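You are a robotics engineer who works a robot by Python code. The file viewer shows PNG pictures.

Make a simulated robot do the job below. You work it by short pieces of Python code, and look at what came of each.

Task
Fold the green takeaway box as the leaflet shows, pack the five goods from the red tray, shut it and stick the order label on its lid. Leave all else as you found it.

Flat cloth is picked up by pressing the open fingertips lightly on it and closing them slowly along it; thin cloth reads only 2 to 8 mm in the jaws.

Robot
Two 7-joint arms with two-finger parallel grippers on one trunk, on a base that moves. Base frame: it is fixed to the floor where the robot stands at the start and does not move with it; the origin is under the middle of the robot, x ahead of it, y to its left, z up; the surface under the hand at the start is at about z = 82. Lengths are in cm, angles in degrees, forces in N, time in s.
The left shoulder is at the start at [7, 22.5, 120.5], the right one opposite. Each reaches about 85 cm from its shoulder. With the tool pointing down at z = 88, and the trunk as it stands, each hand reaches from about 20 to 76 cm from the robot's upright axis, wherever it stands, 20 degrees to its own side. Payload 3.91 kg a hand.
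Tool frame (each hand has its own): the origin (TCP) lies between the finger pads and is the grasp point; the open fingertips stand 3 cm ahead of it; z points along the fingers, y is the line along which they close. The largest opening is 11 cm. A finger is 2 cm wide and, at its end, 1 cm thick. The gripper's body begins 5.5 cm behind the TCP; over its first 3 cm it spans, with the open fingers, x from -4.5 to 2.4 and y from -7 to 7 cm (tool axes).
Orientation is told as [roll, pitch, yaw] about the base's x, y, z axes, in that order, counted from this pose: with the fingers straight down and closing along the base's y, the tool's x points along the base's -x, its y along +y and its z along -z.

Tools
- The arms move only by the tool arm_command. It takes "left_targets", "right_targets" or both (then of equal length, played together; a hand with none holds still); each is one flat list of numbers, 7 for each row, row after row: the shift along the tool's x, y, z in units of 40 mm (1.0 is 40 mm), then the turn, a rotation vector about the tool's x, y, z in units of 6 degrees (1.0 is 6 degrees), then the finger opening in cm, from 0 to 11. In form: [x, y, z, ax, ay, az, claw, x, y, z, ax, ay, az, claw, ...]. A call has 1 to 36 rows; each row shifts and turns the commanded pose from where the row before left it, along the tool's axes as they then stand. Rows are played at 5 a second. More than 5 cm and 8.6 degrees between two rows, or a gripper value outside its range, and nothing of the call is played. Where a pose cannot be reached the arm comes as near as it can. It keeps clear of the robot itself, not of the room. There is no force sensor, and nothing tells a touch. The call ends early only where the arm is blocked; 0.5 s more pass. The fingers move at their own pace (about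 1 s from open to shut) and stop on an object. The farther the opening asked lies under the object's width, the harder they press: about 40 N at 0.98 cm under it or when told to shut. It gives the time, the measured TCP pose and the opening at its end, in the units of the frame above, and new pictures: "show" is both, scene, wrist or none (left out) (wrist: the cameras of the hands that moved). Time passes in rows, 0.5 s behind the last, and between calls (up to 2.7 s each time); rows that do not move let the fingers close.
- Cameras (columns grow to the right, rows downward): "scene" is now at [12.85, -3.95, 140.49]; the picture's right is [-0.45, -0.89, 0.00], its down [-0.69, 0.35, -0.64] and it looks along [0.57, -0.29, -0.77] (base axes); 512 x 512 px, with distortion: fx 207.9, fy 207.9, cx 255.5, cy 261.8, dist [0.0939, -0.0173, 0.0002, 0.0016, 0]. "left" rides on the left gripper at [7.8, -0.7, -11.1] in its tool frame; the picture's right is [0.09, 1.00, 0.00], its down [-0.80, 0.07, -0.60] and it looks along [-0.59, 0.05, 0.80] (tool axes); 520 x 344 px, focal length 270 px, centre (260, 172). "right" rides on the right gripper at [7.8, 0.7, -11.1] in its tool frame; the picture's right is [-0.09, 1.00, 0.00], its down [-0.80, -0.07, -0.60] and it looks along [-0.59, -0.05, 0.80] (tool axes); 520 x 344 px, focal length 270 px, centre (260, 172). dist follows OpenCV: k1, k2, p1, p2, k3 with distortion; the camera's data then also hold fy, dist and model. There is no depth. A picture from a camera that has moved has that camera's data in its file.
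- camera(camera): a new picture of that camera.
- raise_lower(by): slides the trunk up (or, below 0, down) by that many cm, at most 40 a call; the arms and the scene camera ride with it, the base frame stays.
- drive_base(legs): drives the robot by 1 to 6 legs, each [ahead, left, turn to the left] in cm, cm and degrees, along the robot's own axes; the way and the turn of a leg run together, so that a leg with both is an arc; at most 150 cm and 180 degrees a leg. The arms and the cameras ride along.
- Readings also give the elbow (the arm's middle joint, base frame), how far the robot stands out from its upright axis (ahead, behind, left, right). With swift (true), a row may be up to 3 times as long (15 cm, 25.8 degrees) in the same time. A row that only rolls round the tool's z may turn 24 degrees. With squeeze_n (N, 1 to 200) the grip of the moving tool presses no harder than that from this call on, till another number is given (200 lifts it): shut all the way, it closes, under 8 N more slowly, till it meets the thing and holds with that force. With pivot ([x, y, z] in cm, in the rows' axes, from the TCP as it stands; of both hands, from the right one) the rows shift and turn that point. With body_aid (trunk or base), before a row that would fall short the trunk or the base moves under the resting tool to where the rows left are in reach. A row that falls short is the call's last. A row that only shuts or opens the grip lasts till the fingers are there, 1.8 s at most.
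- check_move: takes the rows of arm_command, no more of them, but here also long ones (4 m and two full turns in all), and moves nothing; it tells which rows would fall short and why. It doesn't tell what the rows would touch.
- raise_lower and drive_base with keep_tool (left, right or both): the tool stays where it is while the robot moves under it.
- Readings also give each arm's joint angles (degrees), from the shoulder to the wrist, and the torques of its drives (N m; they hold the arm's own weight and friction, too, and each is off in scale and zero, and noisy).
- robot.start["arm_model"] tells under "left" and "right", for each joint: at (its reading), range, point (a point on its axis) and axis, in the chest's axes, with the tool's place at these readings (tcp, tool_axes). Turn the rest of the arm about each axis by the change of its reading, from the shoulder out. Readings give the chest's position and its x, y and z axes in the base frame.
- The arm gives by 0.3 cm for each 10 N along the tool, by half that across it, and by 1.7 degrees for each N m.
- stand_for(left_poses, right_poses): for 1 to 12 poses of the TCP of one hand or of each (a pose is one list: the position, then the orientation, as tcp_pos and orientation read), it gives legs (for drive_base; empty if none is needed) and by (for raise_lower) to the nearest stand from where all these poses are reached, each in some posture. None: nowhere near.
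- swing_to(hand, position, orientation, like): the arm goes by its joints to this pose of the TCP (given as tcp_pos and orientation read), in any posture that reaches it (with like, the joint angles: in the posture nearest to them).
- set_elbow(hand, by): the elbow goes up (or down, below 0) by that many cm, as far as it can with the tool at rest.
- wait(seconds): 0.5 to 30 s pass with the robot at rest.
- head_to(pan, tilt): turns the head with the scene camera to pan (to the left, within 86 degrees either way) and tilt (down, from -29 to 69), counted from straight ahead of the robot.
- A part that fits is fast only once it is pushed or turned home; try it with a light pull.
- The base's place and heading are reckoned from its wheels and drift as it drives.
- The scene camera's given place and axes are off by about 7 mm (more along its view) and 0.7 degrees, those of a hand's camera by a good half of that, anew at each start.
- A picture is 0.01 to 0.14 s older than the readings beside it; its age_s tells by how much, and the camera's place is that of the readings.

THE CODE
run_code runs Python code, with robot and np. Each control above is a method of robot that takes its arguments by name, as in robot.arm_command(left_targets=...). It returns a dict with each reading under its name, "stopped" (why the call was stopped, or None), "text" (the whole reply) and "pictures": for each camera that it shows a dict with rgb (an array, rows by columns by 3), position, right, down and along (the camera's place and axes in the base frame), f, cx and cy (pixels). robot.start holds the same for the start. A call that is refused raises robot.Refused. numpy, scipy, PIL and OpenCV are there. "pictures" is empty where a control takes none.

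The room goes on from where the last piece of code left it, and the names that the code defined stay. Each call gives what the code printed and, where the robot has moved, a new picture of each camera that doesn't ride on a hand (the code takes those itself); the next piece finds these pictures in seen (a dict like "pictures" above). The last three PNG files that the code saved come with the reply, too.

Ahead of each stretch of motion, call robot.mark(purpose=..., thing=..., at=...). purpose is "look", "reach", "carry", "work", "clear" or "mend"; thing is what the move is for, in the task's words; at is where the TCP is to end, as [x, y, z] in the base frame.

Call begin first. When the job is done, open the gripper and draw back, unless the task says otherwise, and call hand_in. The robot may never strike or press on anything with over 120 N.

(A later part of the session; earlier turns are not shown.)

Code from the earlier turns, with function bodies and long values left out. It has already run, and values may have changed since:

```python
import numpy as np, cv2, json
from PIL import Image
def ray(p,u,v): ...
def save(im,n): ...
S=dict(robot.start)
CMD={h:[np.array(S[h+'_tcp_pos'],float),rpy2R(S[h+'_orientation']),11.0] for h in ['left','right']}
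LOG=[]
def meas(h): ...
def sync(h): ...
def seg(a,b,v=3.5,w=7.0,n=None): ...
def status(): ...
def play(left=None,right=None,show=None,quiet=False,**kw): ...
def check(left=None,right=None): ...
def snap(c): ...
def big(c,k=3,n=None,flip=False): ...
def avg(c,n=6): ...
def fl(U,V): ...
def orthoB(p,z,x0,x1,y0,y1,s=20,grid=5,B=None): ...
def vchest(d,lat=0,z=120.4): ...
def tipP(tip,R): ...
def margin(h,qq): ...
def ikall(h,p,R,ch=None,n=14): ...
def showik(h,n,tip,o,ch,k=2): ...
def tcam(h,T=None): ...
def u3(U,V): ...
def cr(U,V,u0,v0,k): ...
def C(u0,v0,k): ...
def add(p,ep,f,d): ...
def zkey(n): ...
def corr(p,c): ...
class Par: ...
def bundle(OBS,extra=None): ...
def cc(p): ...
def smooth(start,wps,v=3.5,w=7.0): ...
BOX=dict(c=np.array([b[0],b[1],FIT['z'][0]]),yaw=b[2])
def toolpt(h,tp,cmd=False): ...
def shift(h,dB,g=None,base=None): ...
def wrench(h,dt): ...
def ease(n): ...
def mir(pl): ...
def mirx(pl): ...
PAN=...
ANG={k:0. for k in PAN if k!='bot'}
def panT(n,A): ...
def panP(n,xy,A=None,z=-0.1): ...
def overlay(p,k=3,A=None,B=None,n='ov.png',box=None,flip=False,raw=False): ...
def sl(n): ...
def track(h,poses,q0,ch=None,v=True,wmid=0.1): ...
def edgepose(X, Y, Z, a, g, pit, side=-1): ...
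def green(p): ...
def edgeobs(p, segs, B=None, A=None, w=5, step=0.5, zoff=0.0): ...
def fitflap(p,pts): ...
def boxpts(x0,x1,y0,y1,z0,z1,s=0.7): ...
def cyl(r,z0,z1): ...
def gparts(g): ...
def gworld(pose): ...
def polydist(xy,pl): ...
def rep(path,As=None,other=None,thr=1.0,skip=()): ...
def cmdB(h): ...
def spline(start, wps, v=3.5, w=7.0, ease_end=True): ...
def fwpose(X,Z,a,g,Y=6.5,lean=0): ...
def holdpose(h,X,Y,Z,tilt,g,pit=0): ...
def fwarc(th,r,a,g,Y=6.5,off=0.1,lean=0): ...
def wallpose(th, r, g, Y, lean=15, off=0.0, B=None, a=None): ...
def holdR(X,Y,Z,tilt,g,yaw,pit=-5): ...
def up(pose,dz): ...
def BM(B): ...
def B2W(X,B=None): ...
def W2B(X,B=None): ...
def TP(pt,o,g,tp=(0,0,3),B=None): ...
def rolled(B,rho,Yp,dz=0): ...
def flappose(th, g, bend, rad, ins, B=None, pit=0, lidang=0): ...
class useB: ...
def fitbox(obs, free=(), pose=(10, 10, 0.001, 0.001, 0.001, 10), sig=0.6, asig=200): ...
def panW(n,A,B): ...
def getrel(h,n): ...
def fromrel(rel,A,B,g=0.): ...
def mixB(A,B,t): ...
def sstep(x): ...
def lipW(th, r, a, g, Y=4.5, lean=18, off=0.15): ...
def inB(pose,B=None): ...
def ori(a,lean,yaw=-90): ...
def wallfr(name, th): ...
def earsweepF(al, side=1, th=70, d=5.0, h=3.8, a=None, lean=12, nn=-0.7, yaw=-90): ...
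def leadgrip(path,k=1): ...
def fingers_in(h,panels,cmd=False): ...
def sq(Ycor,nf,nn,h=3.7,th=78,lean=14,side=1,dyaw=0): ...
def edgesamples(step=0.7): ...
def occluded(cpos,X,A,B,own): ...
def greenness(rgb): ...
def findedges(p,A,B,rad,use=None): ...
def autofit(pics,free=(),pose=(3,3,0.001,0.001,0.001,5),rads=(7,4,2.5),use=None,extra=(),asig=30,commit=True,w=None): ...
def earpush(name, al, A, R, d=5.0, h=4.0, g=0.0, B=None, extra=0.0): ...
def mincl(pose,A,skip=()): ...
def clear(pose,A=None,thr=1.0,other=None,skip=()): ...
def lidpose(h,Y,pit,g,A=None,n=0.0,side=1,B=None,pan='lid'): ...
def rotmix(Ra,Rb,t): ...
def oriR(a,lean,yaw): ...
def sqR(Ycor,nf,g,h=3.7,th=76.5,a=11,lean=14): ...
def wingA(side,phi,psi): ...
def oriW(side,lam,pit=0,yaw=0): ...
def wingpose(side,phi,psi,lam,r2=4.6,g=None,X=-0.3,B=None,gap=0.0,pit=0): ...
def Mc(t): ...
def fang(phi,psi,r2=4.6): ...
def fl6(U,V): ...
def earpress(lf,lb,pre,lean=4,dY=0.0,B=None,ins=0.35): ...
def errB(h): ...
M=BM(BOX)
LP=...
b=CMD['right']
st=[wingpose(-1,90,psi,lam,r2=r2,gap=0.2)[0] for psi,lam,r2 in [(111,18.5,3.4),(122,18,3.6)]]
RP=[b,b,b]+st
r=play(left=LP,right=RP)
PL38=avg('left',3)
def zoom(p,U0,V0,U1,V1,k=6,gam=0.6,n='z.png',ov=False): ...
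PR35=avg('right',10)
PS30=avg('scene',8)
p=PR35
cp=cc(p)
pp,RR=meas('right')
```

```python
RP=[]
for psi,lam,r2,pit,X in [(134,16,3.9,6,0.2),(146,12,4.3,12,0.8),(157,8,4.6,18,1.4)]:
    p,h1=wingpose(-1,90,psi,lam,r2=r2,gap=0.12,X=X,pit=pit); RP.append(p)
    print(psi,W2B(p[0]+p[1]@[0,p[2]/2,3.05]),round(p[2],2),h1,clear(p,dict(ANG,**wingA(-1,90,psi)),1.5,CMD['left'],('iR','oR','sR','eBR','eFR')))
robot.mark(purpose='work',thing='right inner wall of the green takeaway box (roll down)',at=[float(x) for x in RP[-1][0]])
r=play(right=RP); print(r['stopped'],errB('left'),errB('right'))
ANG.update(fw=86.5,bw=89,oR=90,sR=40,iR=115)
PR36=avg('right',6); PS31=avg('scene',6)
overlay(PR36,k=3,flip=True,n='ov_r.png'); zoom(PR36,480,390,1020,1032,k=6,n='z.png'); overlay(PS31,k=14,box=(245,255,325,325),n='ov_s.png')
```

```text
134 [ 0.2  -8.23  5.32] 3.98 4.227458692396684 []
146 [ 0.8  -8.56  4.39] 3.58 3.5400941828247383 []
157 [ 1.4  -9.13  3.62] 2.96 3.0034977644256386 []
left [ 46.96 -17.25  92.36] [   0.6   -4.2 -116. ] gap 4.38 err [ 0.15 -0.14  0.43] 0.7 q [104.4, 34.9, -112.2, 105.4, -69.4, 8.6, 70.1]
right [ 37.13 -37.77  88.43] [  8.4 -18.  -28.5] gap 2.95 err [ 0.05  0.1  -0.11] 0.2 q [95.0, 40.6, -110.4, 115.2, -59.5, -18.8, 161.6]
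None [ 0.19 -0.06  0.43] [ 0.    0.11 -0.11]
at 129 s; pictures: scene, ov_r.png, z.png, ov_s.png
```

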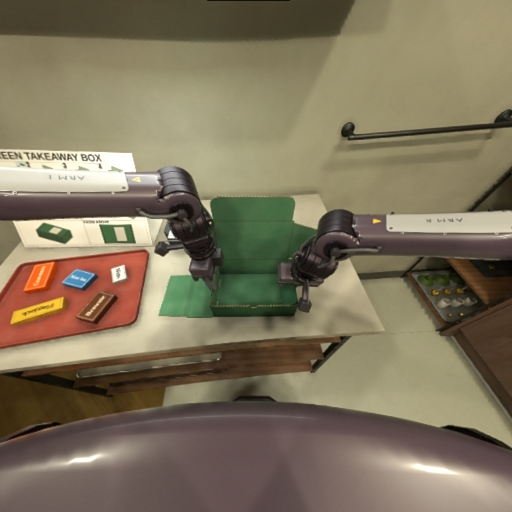

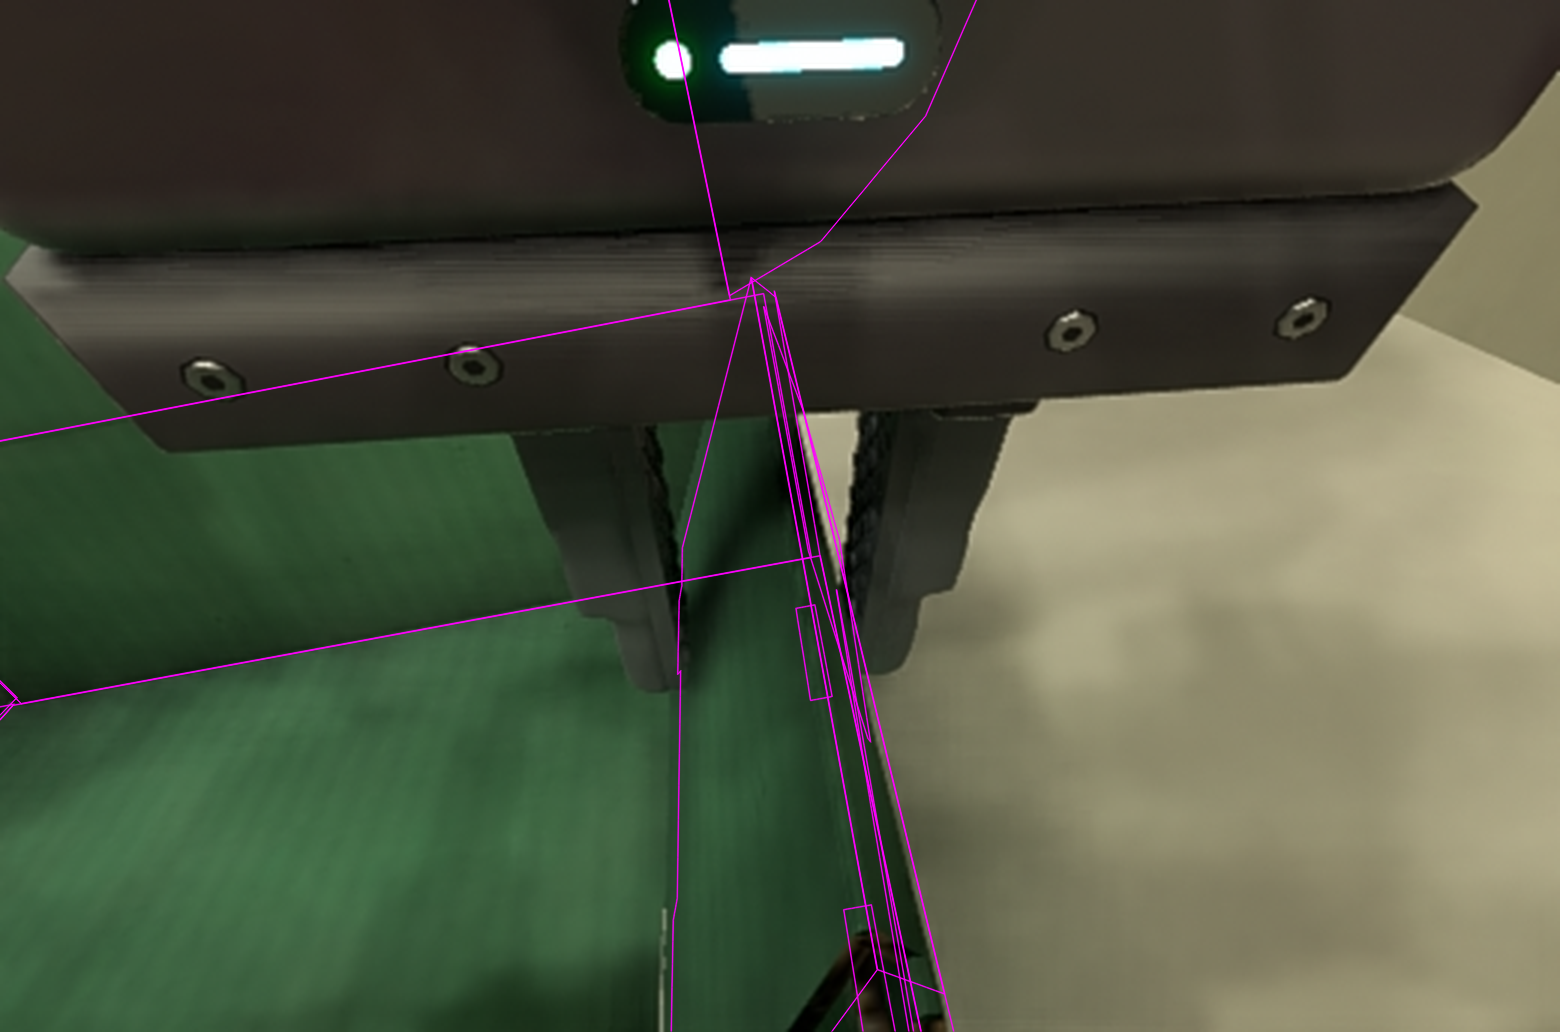

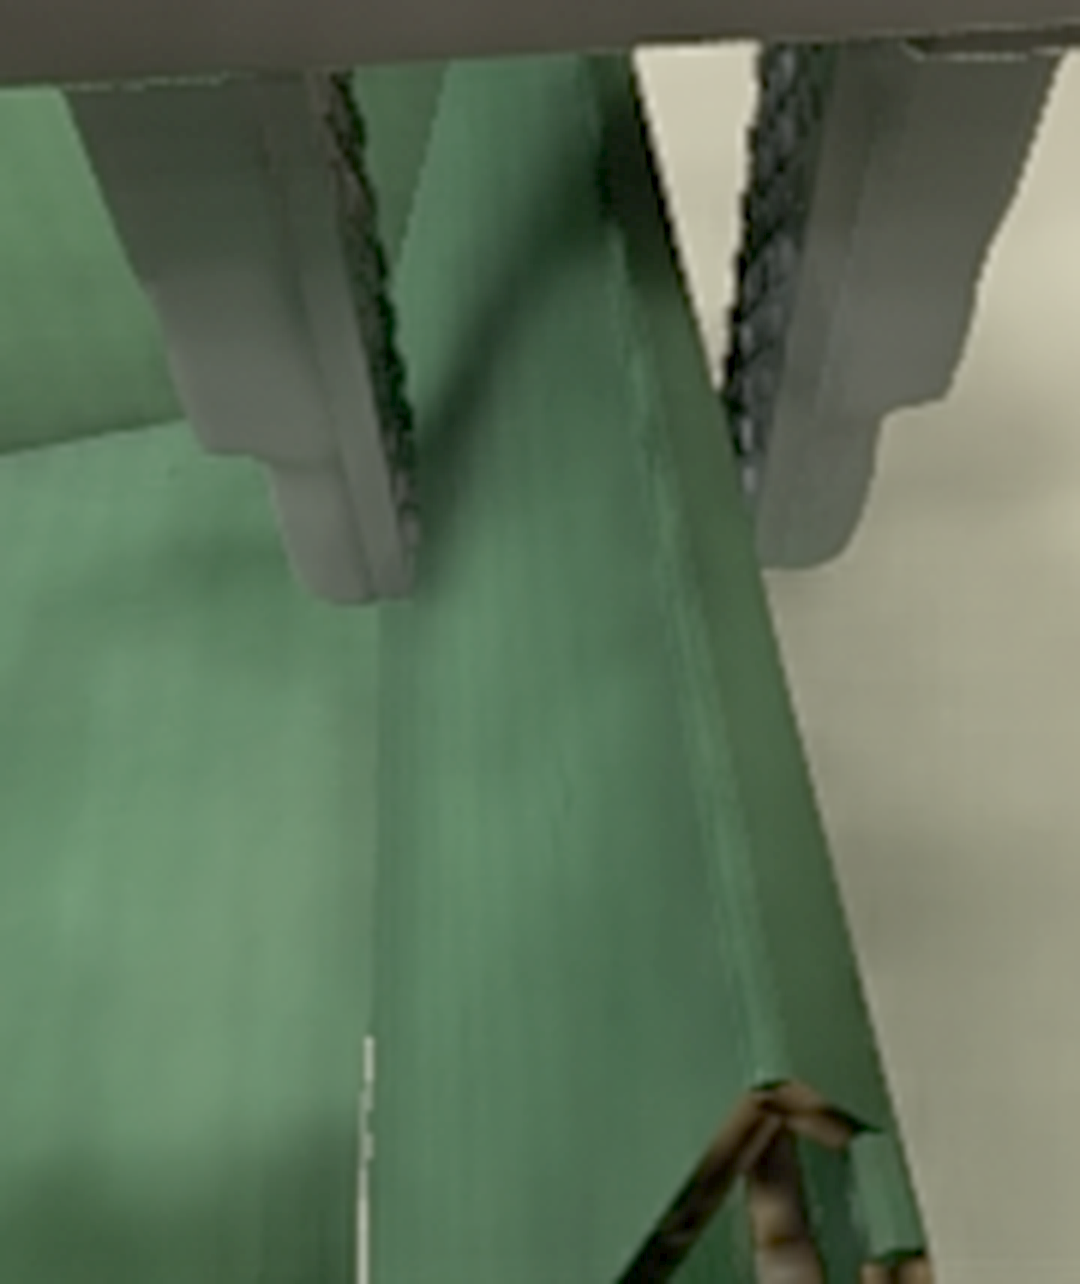

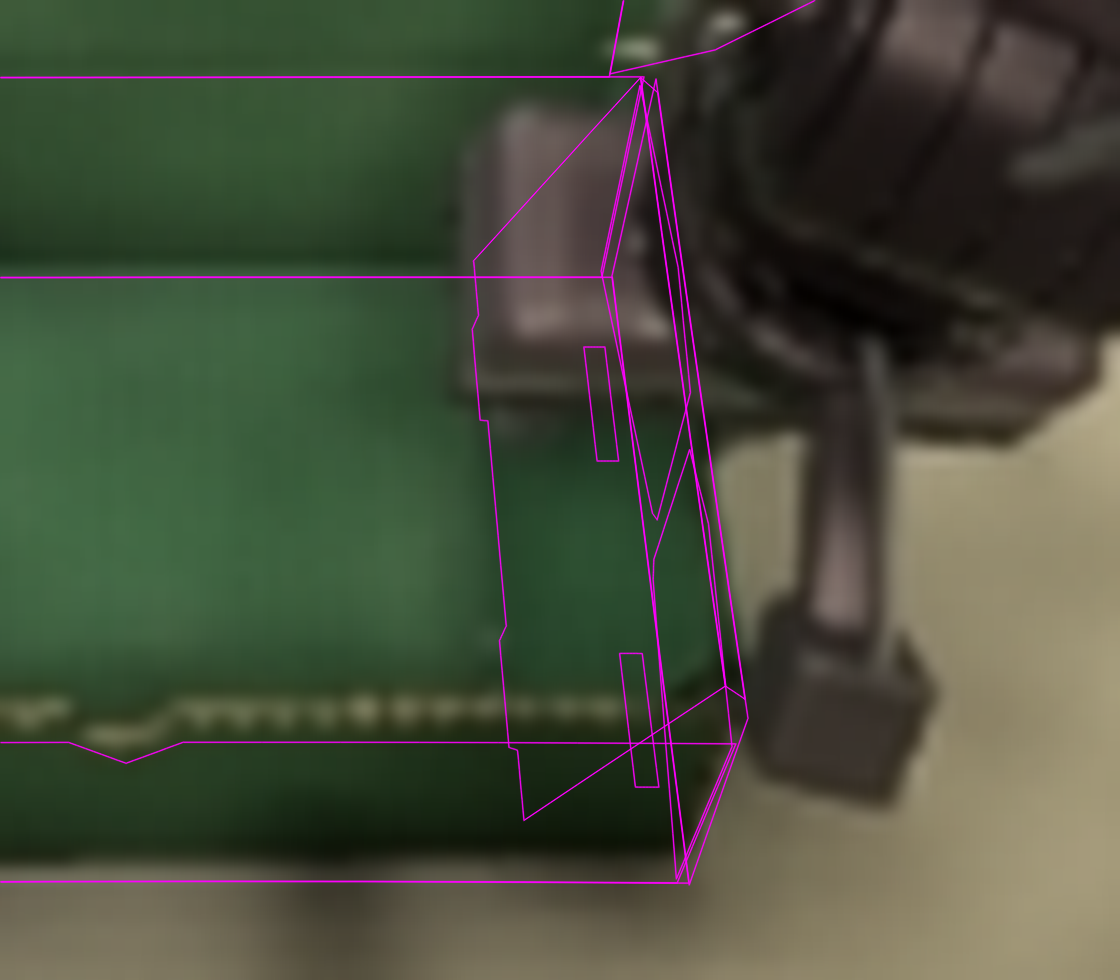

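```python
PL39=avg('left',4)
def z2(x,y): return fl(480+x/2,390+y/2)
ex=[(PR36,'iR',(-7.35,-20.25),z2(772,1100)),(PR36,'sR',(-7.35,-19.54),z2(858,1140)),(PR36,'iR',(-2.7,-27.9),z2(370,1037)),(PR36,'oR',(-7.74,-19.54),z2(897,1272)),(PR36,'bot',(7.7,11.8),fl(22,697))]
ANG.update(sR=45,iR=110,fw=87.5,bw=89,lid=-1.9)
autofit([PS31,PL39],free=['bw','lid','fw','oR','sR','iR'],asig=6,pose=(1,1,0.02,0.05,0.05,2),use=[n for n in PAN if n not in('oR','sR','iR','eFL','eBL','eFR','eBR')],rads=(5,3),extra=ex[:4])
overlay(PR36,k=3,flip=True,n='ov_r.png'); overlay(PL39,k=3,flip=True,n='ov_l.png')
fingers_in('right',['iR','oR']); print(BOX)
```

```text
shift [ 0.22  0.18  0.01  0.07  0.01 -0.12] sd [0.02 0.04 0.02 0.12 0.05 0.09] {'bw': (88.6, 0.6), 'lid': (-0.9, 0.9), 'fw': (87.4, 0.6), 'oR': (89.9, 0.3), 'sR': (29.6, 4.6), 'iR': (125.0, 4.2)} med res 0.44 {'s:dR': 9, 's:bot': 19, 's:fw': 20, 's:oL': 11, 's:sL': 1, 's:lid': 4, 's:iL': 39, 's:tuck': 41, 'l:dL': 10, 'l:bot': 2, 'l:fw': 11, 'l:bw': 11, 'l:oL': 14}
iR f+ [array([  2.16, -25.21,  -0.1 ]), array([  0.26, -25.8 ,   0.09])]
iR f- [array([  2.16, -24.31,   2.72]), array([  0.26, -24.91,   2.9 ])]
oR f+ [array([  2.16, -15.72,   2.57]), array([  0.26, -15.1 ,   2.65])]
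oR f- [array([  2.16, -15.32,  -0.36]), array([  0.26, -14.7 ,  -0.27])]
{'yaw': np.float64(-25.89419622212121), 'roll': np.float64(0.0652476436910373), 'c': array([ 41.73, -27.7 ,  82.26]), 'pitch': np.float64(0.006278893237155378)}
at 129 s; pictures: ov_r.png, ov_l.png
```

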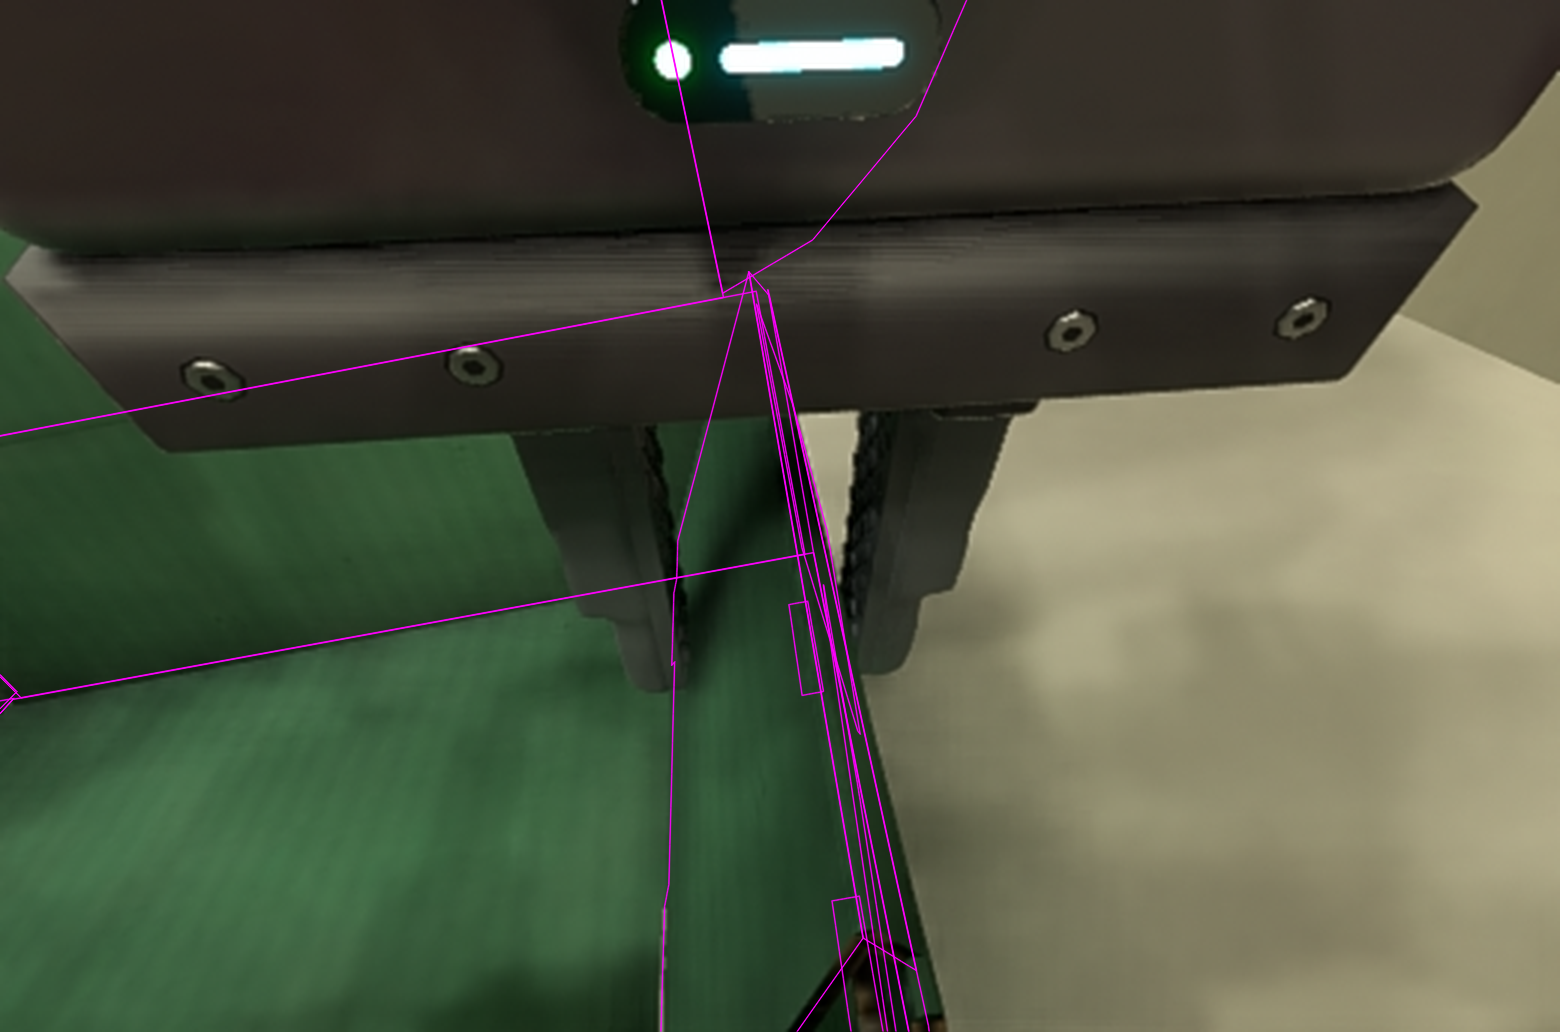

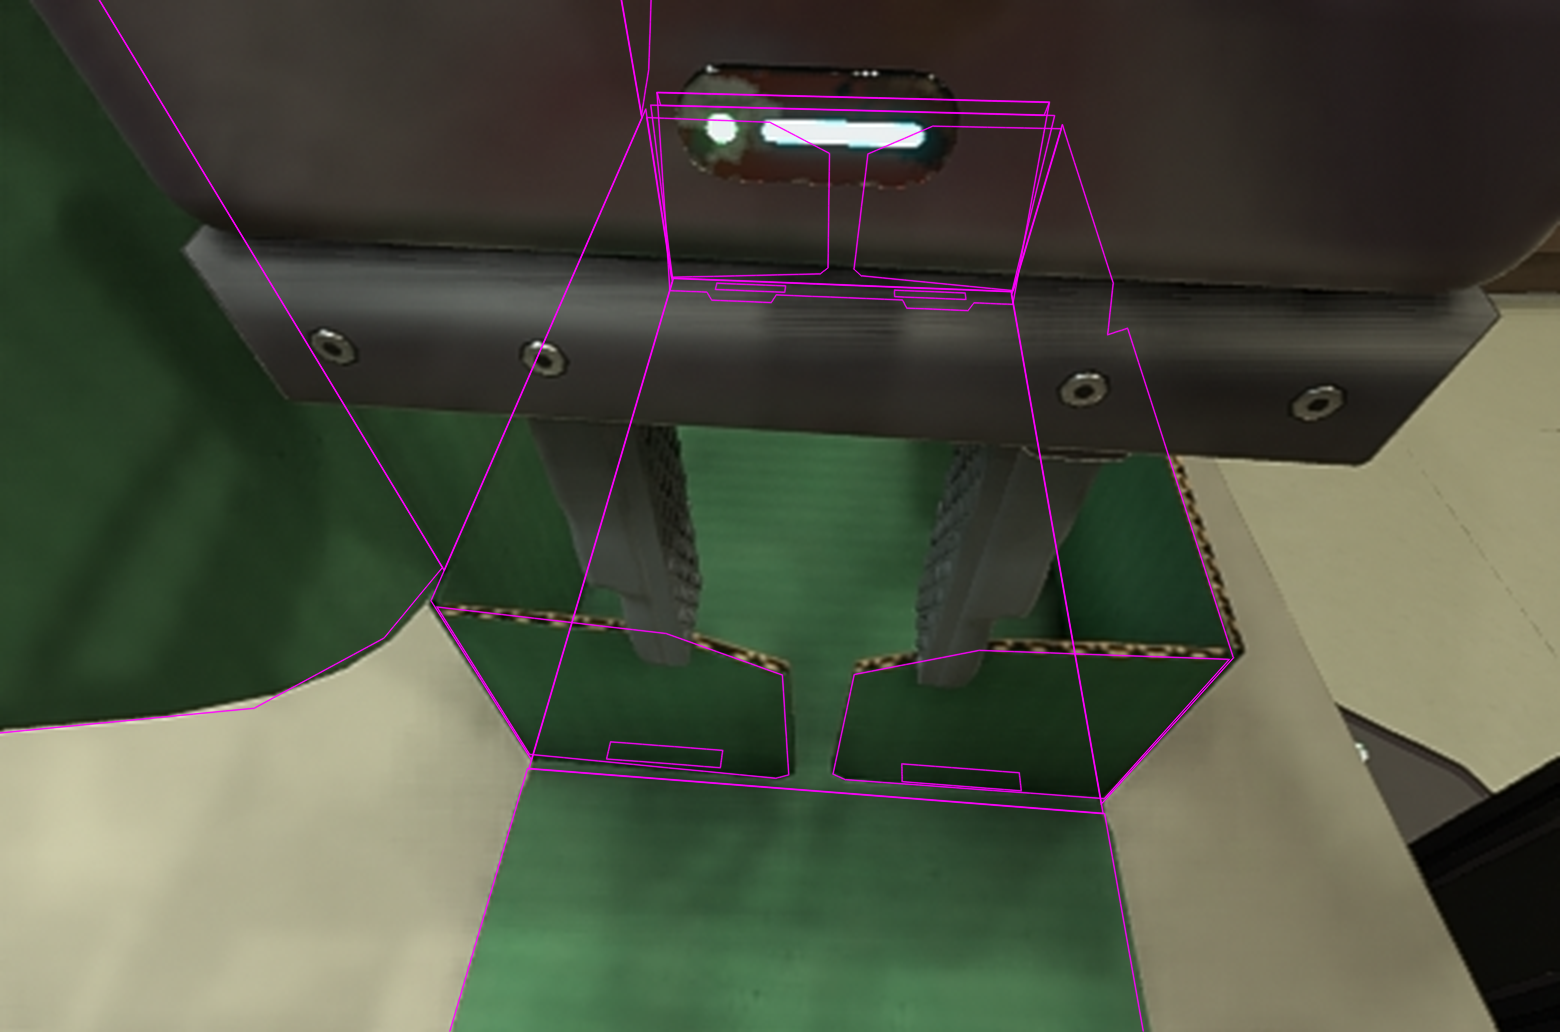

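```python
BOX.update(roll=0.,pitch=0.); BOX['c'][2]=82.25
def pinchpose(side,g,Zr,pit=30,X=2.5,dY=0.0,lam=0,B=None):
    p=np.radians(pit); Zt=Zr-8.55*np.cos(p)+2.25*np.sin(p)
    return TP([X,side*(11.93+dY),Zt],oriW(side,lam,pit),g,(0,side*g/2,3.05),B)
e=errB('right'); print(e)
cmp=lambda p:[p[0]-BM(BOX)@np.array([0,0.08,-0.08]),p[1],p[2]]
RP=[cmp(pinchpose(-1,2.05,9.9,24,2.0,0.08,4)),cmp(pinchpose(-1,1.2,9.1,30,2.5,0.02,0))]
RP[0][2]=1.7; RP.append(RP[-1])
for p in RP: print(W2B(p[0]+p[1]@[0,-p[2]/2,3.05]),W2B(p[0]+p[1]@[2.25,0,-5.5]),clear(p,dict(ANG,**wingA(-1,90,180)),1.2,CMD['left'],('iR','oR','sR','eBR','eFR')))
robot.mark(purpose='work',thing='right inner wall of the green takeaway box (press it out against the ears)',at=[float(x) for x in RP[-1][0]])
r=play(right=RP); print(r['stopped'],errB('left'),errB('right'))
ANG.update(sR=45,iR=131)
PR37=avg('right',6); PS32=avg('scene',6)
overlay(PR37,k=3,flip=True,n='ov_r.png'); zoom(PR37,480,390,1020,1032,k=6,n='z.png'); overlay(PS32,k=14,box=(245,255,325,325),n='ov_s.png')
```

```text
[ 0.    0.11 -0.11]
[  2.   -11.92   3.1 ] [ -3.53 -11.55  10.03] []
[  2.5  -12.03   2.9 ] [ -3.72 -11.43   9.18] []
[  2.5  -12.03   2.9 ] [ -3.72 -11.43   9.18] []
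left [ 46.99 -17.25  92.36] [   0.8   -4.1 -116. ] gap 4.39 err [ 0.18 -0.14  0.43] 0.8 q [104.4, 34.9, -112.2, 105.3, -69.4, 8.5, 70.0]
right [ 37.44 -38.17  87.82] [  0.2 -29.7 -25.4] gap 1.42 err [-0.18  0.24  0.03] 0.7 q [94.3, 34.9, -113.6, 117.2, -63.0, -35.5, 167.2]
None [ 0.22 -0.05  0.43] [-0.26  0.14  0.03]
at 130 s; pictures: scene, ov_r.png, z.png, ov_s.png
```

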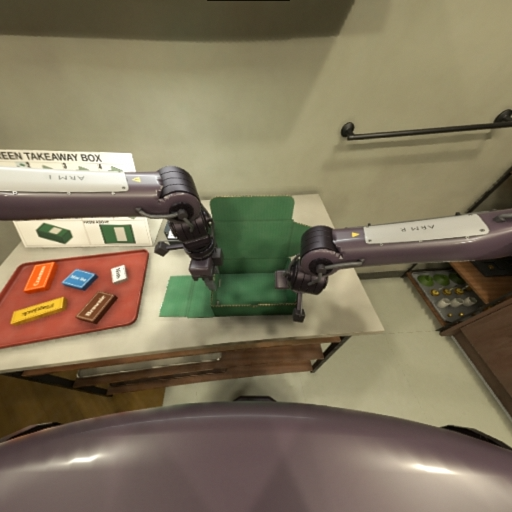

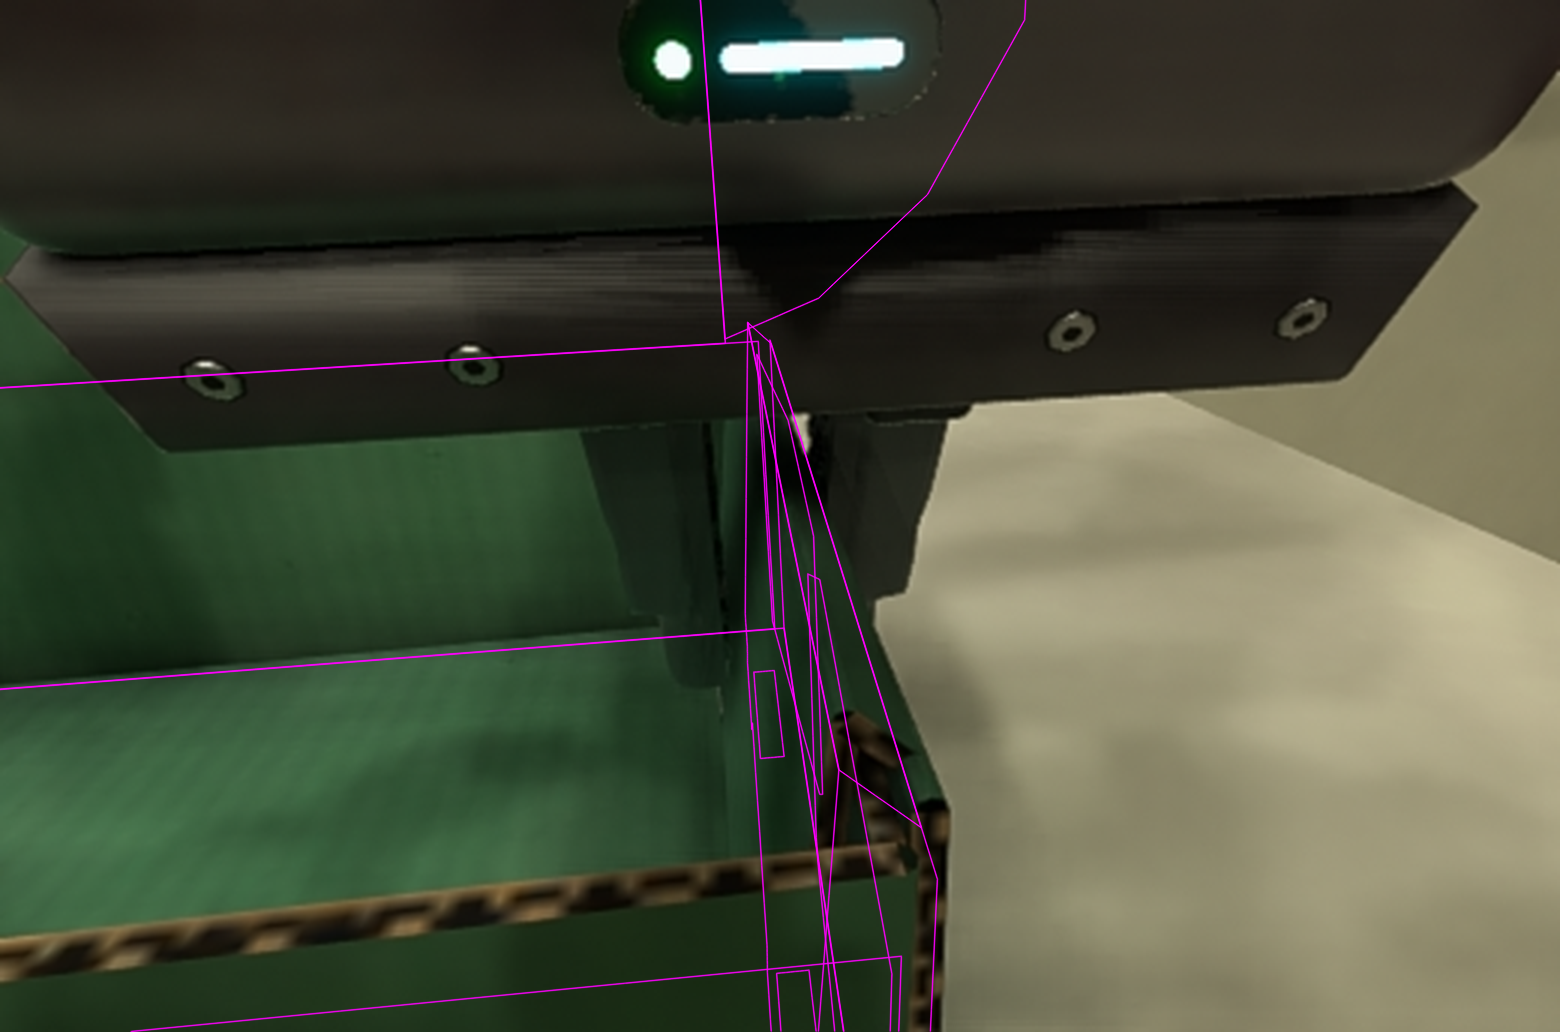

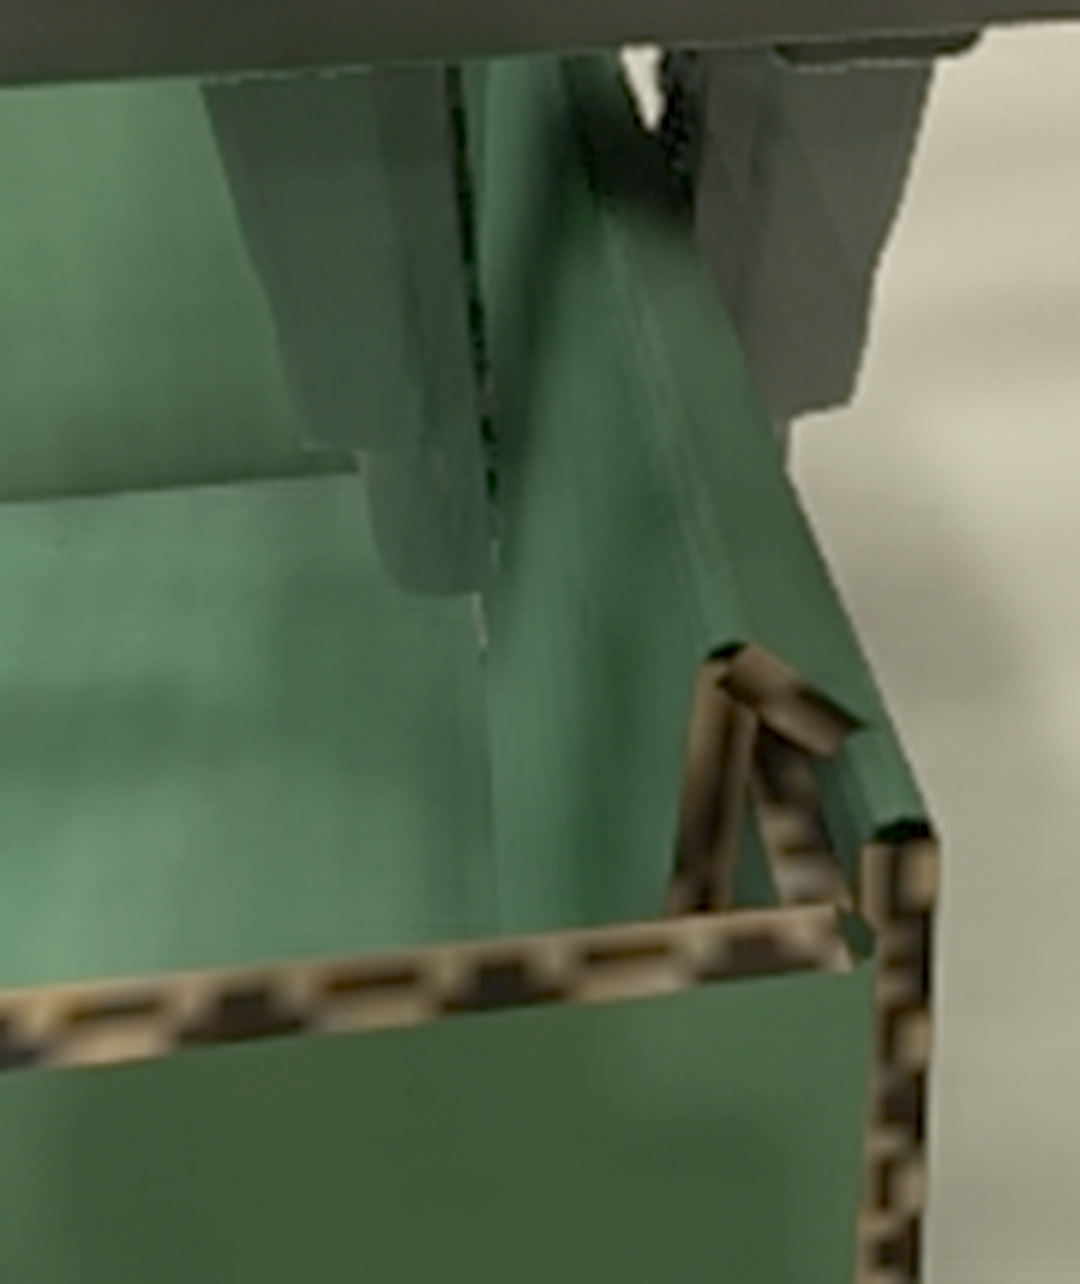

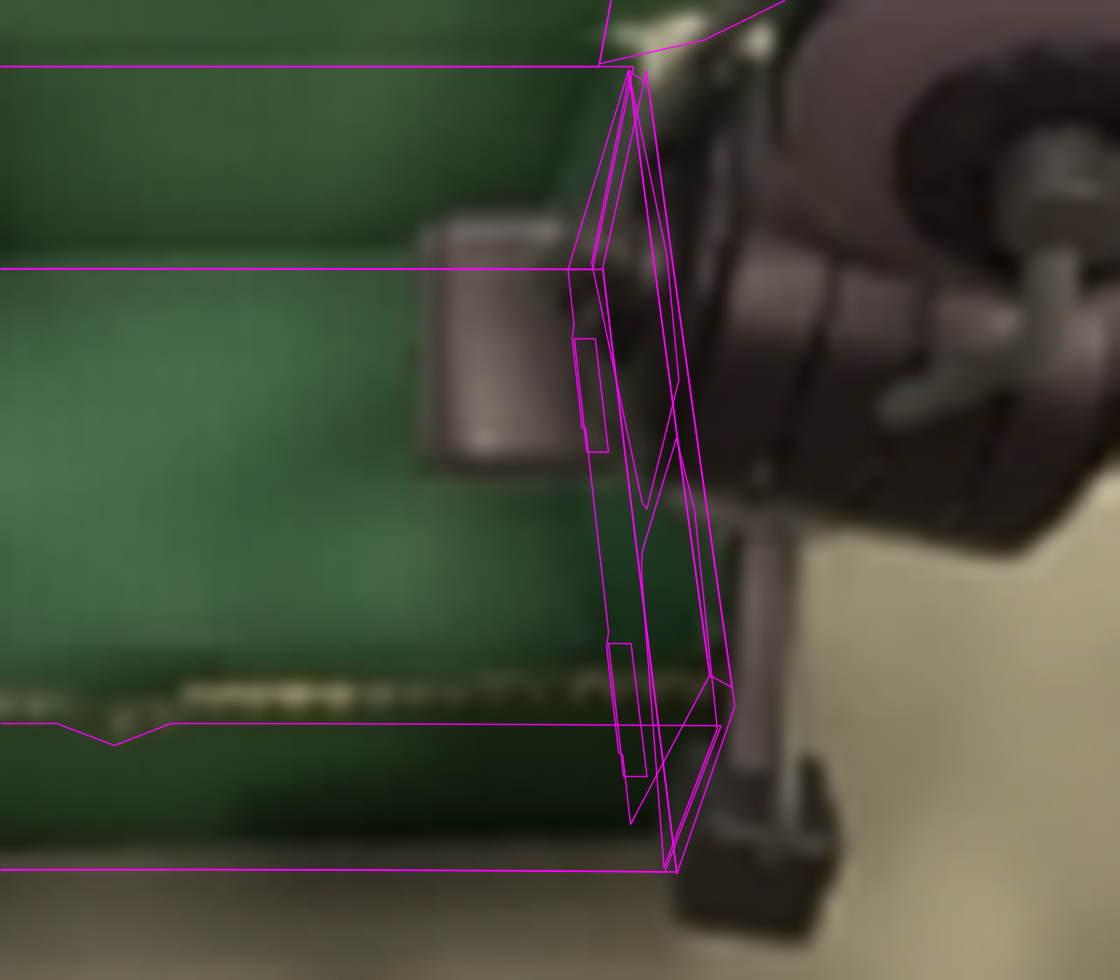

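```python
b=CMD['right']; M=BM(BOX)
RP=[[b[0]+M@np.array([0,dy,dz]),b[1],1.55] for dy,dz in ((0.05,-0.6),(0.08,-1.1),(0.12,-1.5),(0.12,-1.8))]
for p in RP: print(W2B(p[0]+p[1]@[1,0,3.05]),W2B(p[0]+p[1]@[2.25,0,-5.5]))
robot.mark(purpose='work',thing='right inner wall of the green takeaway box (press its top down)',at=[float(x) for x in RP[-1][0]])
r=play(right=RP); print(r['stopped'],errB('left'),errB('right'),[k for k in r if k not in LOG[-2]]); print(r['text'][:80], r['text'][-150:])
p,R=meas('right'); print('rail',W2B(p+R@[2.25,0,-5.5]))
PR38=avg('right',6); PS33=avg('scene',6)
overlay(PR38,k=3,flip=True,n='ov_r.png',raw=True); zoom(PR38,480,390,1020,1032,k=6,n='z.png')
```

```text
[  1.63 -11.38   1.8 ] [ -3.72 -11.38   8.58]
[  1.63 -11.35   1.3 ] [ -3.72 -11.35   8.08]
[  1.63 -11.31   0.9 ] [ -3.72 -11.31   7.68]
[  1.63 -11.31   0.6 ] [ -3.72 -11.31   7.38]
left [ 46.99 -17.24  92.35] [   0.7   -4.2 -116. ] gap 4.4 err [ 0.18 -0.13  0.42] 0.8 q [104.3, 34.8, -112.3, 105.1, -69.3, 8.5, 69.9]
right [ 37.73 -38.05  86.69] [  0.1 -29.7 -26. ] gap 1.68 err [0.06 0.25 0.7 ] 0.3 q [92.1, 34.3, -113.7, 115.3, -61.7, -36.9, 166.2]
None [ 0.21 -0.04  0.42] [-0.05  0.25  0.7 ] ['pictures']
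clock: 131.7
left_tcp_pos: [46.99, -17.24, 92.35]
left_orientation: [0.7, -4.2,   position: [0.4, -7.95, 120.94]
chest axes: [[0.8978, -0.4405, -0.0011], [0.4405, 0.8978, -0.0001], [0.001, -0.0004, 1.0]]
head pan, tilt: [0.0, 51.9]
rail [ -3.76 -11.06   8.1 ]
at 132 s; pictures: scene, ov_r.png, z.png
```

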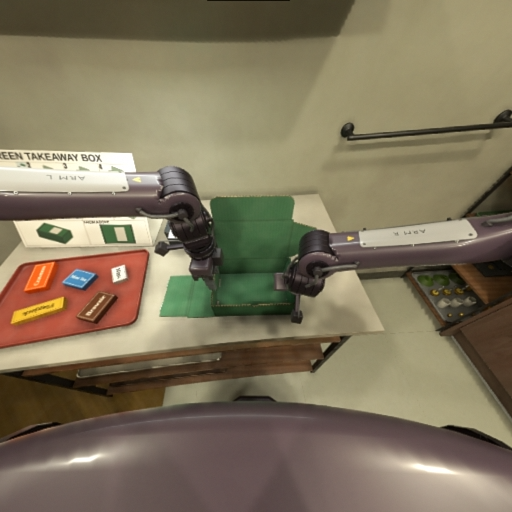

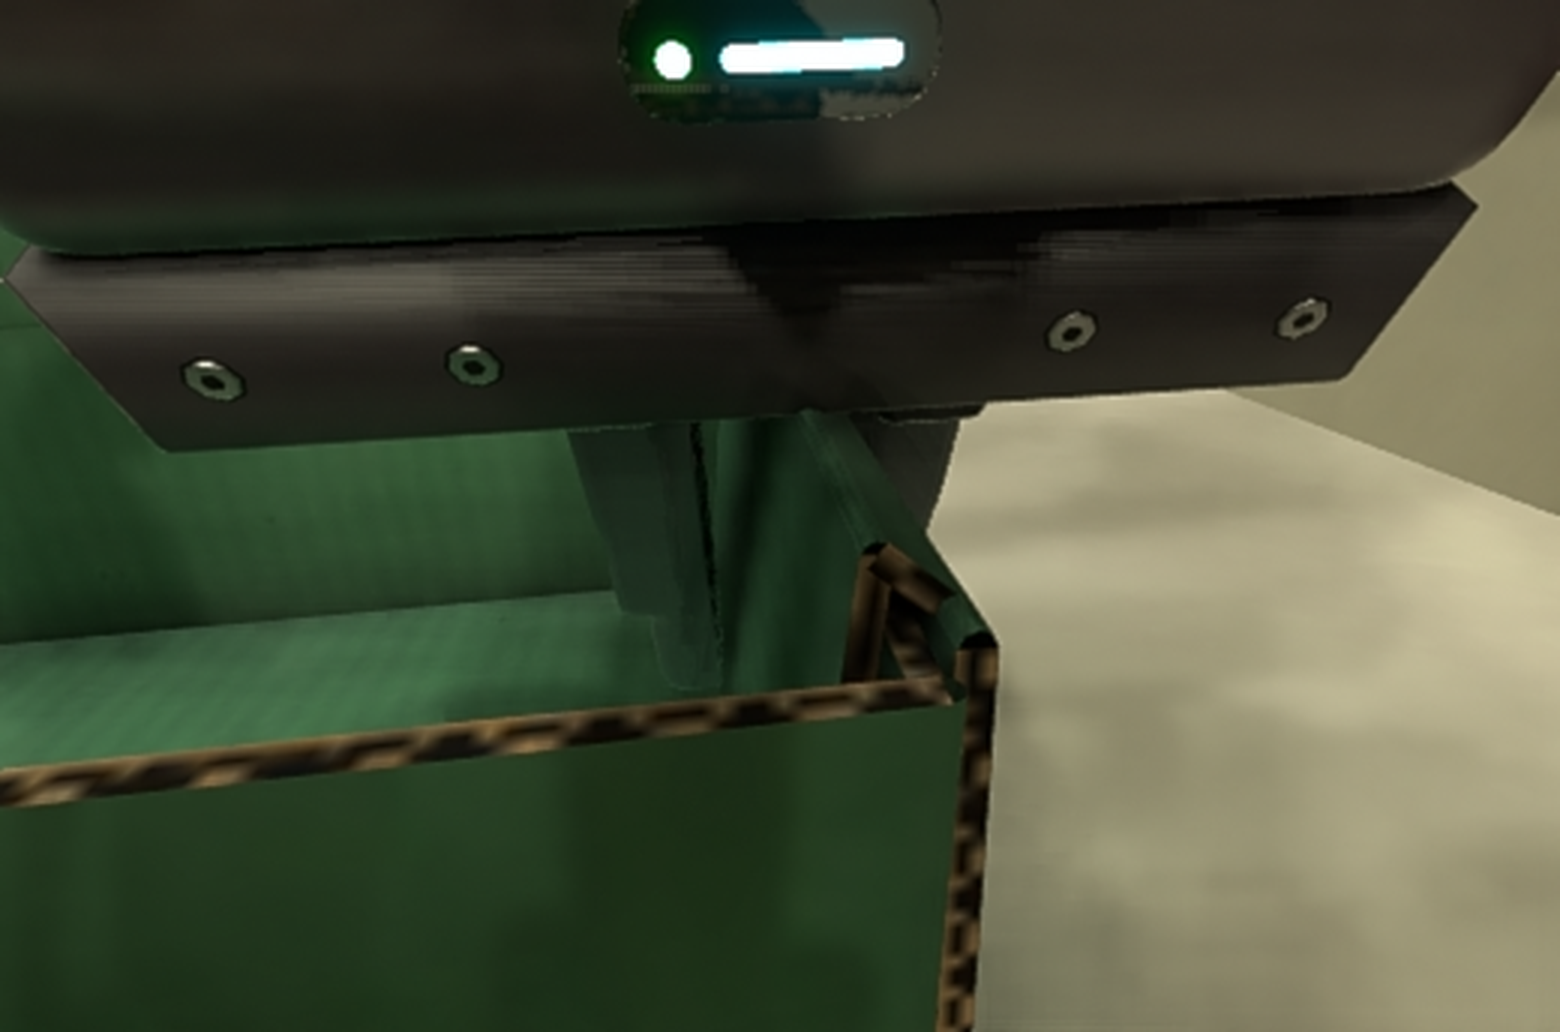

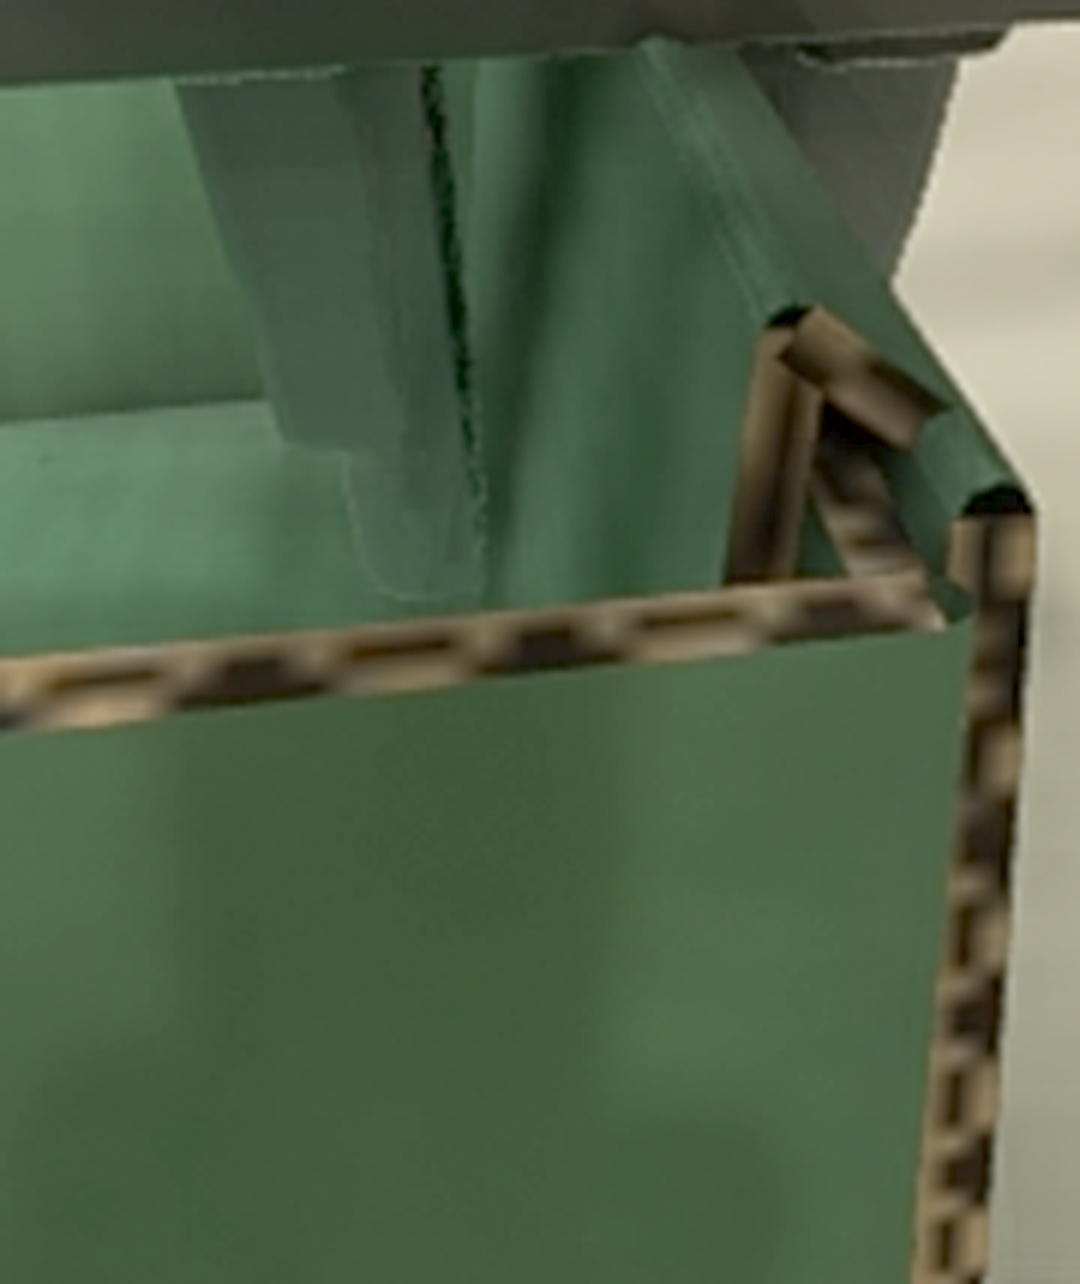

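```python
import inspect
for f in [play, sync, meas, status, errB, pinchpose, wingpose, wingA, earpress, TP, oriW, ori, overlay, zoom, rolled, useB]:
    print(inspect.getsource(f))
print(ANG); print(BOX)
status()
```

```text
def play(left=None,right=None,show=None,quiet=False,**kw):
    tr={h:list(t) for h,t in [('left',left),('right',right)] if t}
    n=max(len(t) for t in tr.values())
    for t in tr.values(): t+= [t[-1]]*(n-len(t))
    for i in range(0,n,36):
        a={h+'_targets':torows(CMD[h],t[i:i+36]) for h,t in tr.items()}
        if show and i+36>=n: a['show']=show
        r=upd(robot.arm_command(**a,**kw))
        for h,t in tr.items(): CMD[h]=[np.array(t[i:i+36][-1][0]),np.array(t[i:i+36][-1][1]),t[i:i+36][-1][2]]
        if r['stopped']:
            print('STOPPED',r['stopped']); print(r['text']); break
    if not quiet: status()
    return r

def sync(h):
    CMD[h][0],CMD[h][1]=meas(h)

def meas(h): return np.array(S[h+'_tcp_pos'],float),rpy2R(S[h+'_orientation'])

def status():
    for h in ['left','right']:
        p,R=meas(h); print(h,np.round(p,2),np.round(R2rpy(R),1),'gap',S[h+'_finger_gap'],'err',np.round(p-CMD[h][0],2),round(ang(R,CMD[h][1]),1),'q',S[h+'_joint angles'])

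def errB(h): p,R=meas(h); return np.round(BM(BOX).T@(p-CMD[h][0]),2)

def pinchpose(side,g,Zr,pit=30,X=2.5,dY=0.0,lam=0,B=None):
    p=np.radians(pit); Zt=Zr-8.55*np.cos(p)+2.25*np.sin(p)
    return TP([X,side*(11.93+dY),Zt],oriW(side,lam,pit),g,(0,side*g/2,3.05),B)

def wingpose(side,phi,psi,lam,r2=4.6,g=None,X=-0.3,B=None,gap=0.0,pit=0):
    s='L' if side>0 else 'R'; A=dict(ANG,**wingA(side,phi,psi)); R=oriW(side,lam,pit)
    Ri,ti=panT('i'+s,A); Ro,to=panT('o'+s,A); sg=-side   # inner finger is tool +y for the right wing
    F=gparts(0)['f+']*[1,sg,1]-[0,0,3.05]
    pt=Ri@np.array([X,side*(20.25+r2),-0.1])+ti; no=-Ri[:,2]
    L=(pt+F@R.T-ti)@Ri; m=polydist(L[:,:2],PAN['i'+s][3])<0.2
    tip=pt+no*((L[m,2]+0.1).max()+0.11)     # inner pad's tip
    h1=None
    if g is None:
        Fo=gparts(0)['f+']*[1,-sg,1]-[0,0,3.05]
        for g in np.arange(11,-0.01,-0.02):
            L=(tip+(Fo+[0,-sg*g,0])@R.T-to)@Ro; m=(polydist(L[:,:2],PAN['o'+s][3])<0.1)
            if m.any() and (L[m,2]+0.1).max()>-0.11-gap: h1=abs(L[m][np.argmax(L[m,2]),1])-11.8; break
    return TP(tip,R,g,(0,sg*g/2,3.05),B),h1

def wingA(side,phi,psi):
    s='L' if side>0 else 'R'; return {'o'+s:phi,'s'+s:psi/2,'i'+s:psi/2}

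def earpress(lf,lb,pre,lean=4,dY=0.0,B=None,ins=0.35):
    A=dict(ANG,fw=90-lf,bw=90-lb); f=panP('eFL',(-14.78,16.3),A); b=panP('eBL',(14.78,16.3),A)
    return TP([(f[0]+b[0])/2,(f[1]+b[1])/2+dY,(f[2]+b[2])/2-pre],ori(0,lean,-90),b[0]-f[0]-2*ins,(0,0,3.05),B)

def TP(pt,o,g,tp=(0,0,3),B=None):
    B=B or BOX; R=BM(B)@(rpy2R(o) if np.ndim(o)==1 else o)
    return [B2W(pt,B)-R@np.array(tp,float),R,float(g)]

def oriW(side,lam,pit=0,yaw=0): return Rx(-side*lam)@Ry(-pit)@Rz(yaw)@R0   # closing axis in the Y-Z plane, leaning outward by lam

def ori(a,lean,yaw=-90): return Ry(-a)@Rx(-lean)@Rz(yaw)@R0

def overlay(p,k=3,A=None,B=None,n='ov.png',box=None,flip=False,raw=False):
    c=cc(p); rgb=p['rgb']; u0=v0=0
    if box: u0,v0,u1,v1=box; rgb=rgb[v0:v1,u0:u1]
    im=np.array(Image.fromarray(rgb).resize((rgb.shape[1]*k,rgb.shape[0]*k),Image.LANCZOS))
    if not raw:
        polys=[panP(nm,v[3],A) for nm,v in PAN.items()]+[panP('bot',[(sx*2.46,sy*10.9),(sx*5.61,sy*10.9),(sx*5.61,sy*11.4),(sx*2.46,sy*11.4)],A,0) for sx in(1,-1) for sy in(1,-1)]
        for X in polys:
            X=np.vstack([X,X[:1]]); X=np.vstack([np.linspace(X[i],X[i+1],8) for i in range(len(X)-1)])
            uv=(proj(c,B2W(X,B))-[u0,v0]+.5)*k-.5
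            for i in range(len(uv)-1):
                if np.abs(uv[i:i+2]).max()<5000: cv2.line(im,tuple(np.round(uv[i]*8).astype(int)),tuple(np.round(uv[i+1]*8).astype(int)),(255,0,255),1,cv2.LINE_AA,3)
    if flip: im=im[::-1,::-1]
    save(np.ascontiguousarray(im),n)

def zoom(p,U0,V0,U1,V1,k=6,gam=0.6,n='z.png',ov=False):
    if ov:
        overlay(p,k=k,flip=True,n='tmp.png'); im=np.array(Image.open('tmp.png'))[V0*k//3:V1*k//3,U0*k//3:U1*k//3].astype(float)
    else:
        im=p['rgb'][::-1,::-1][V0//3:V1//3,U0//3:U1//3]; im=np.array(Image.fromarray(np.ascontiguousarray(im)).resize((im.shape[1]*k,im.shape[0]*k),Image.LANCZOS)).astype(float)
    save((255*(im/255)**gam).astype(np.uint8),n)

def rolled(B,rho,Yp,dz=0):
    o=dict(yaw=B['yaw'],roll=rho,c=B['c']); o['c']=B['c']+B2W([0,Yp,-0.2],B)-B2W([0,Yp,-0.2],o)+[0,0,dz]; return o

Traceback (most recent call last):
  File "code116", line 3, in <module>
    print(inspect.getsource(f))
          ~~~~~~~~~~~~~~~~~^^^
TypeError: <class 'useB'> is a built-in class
at 132 s; pictures: none, as the robot has not moved
```

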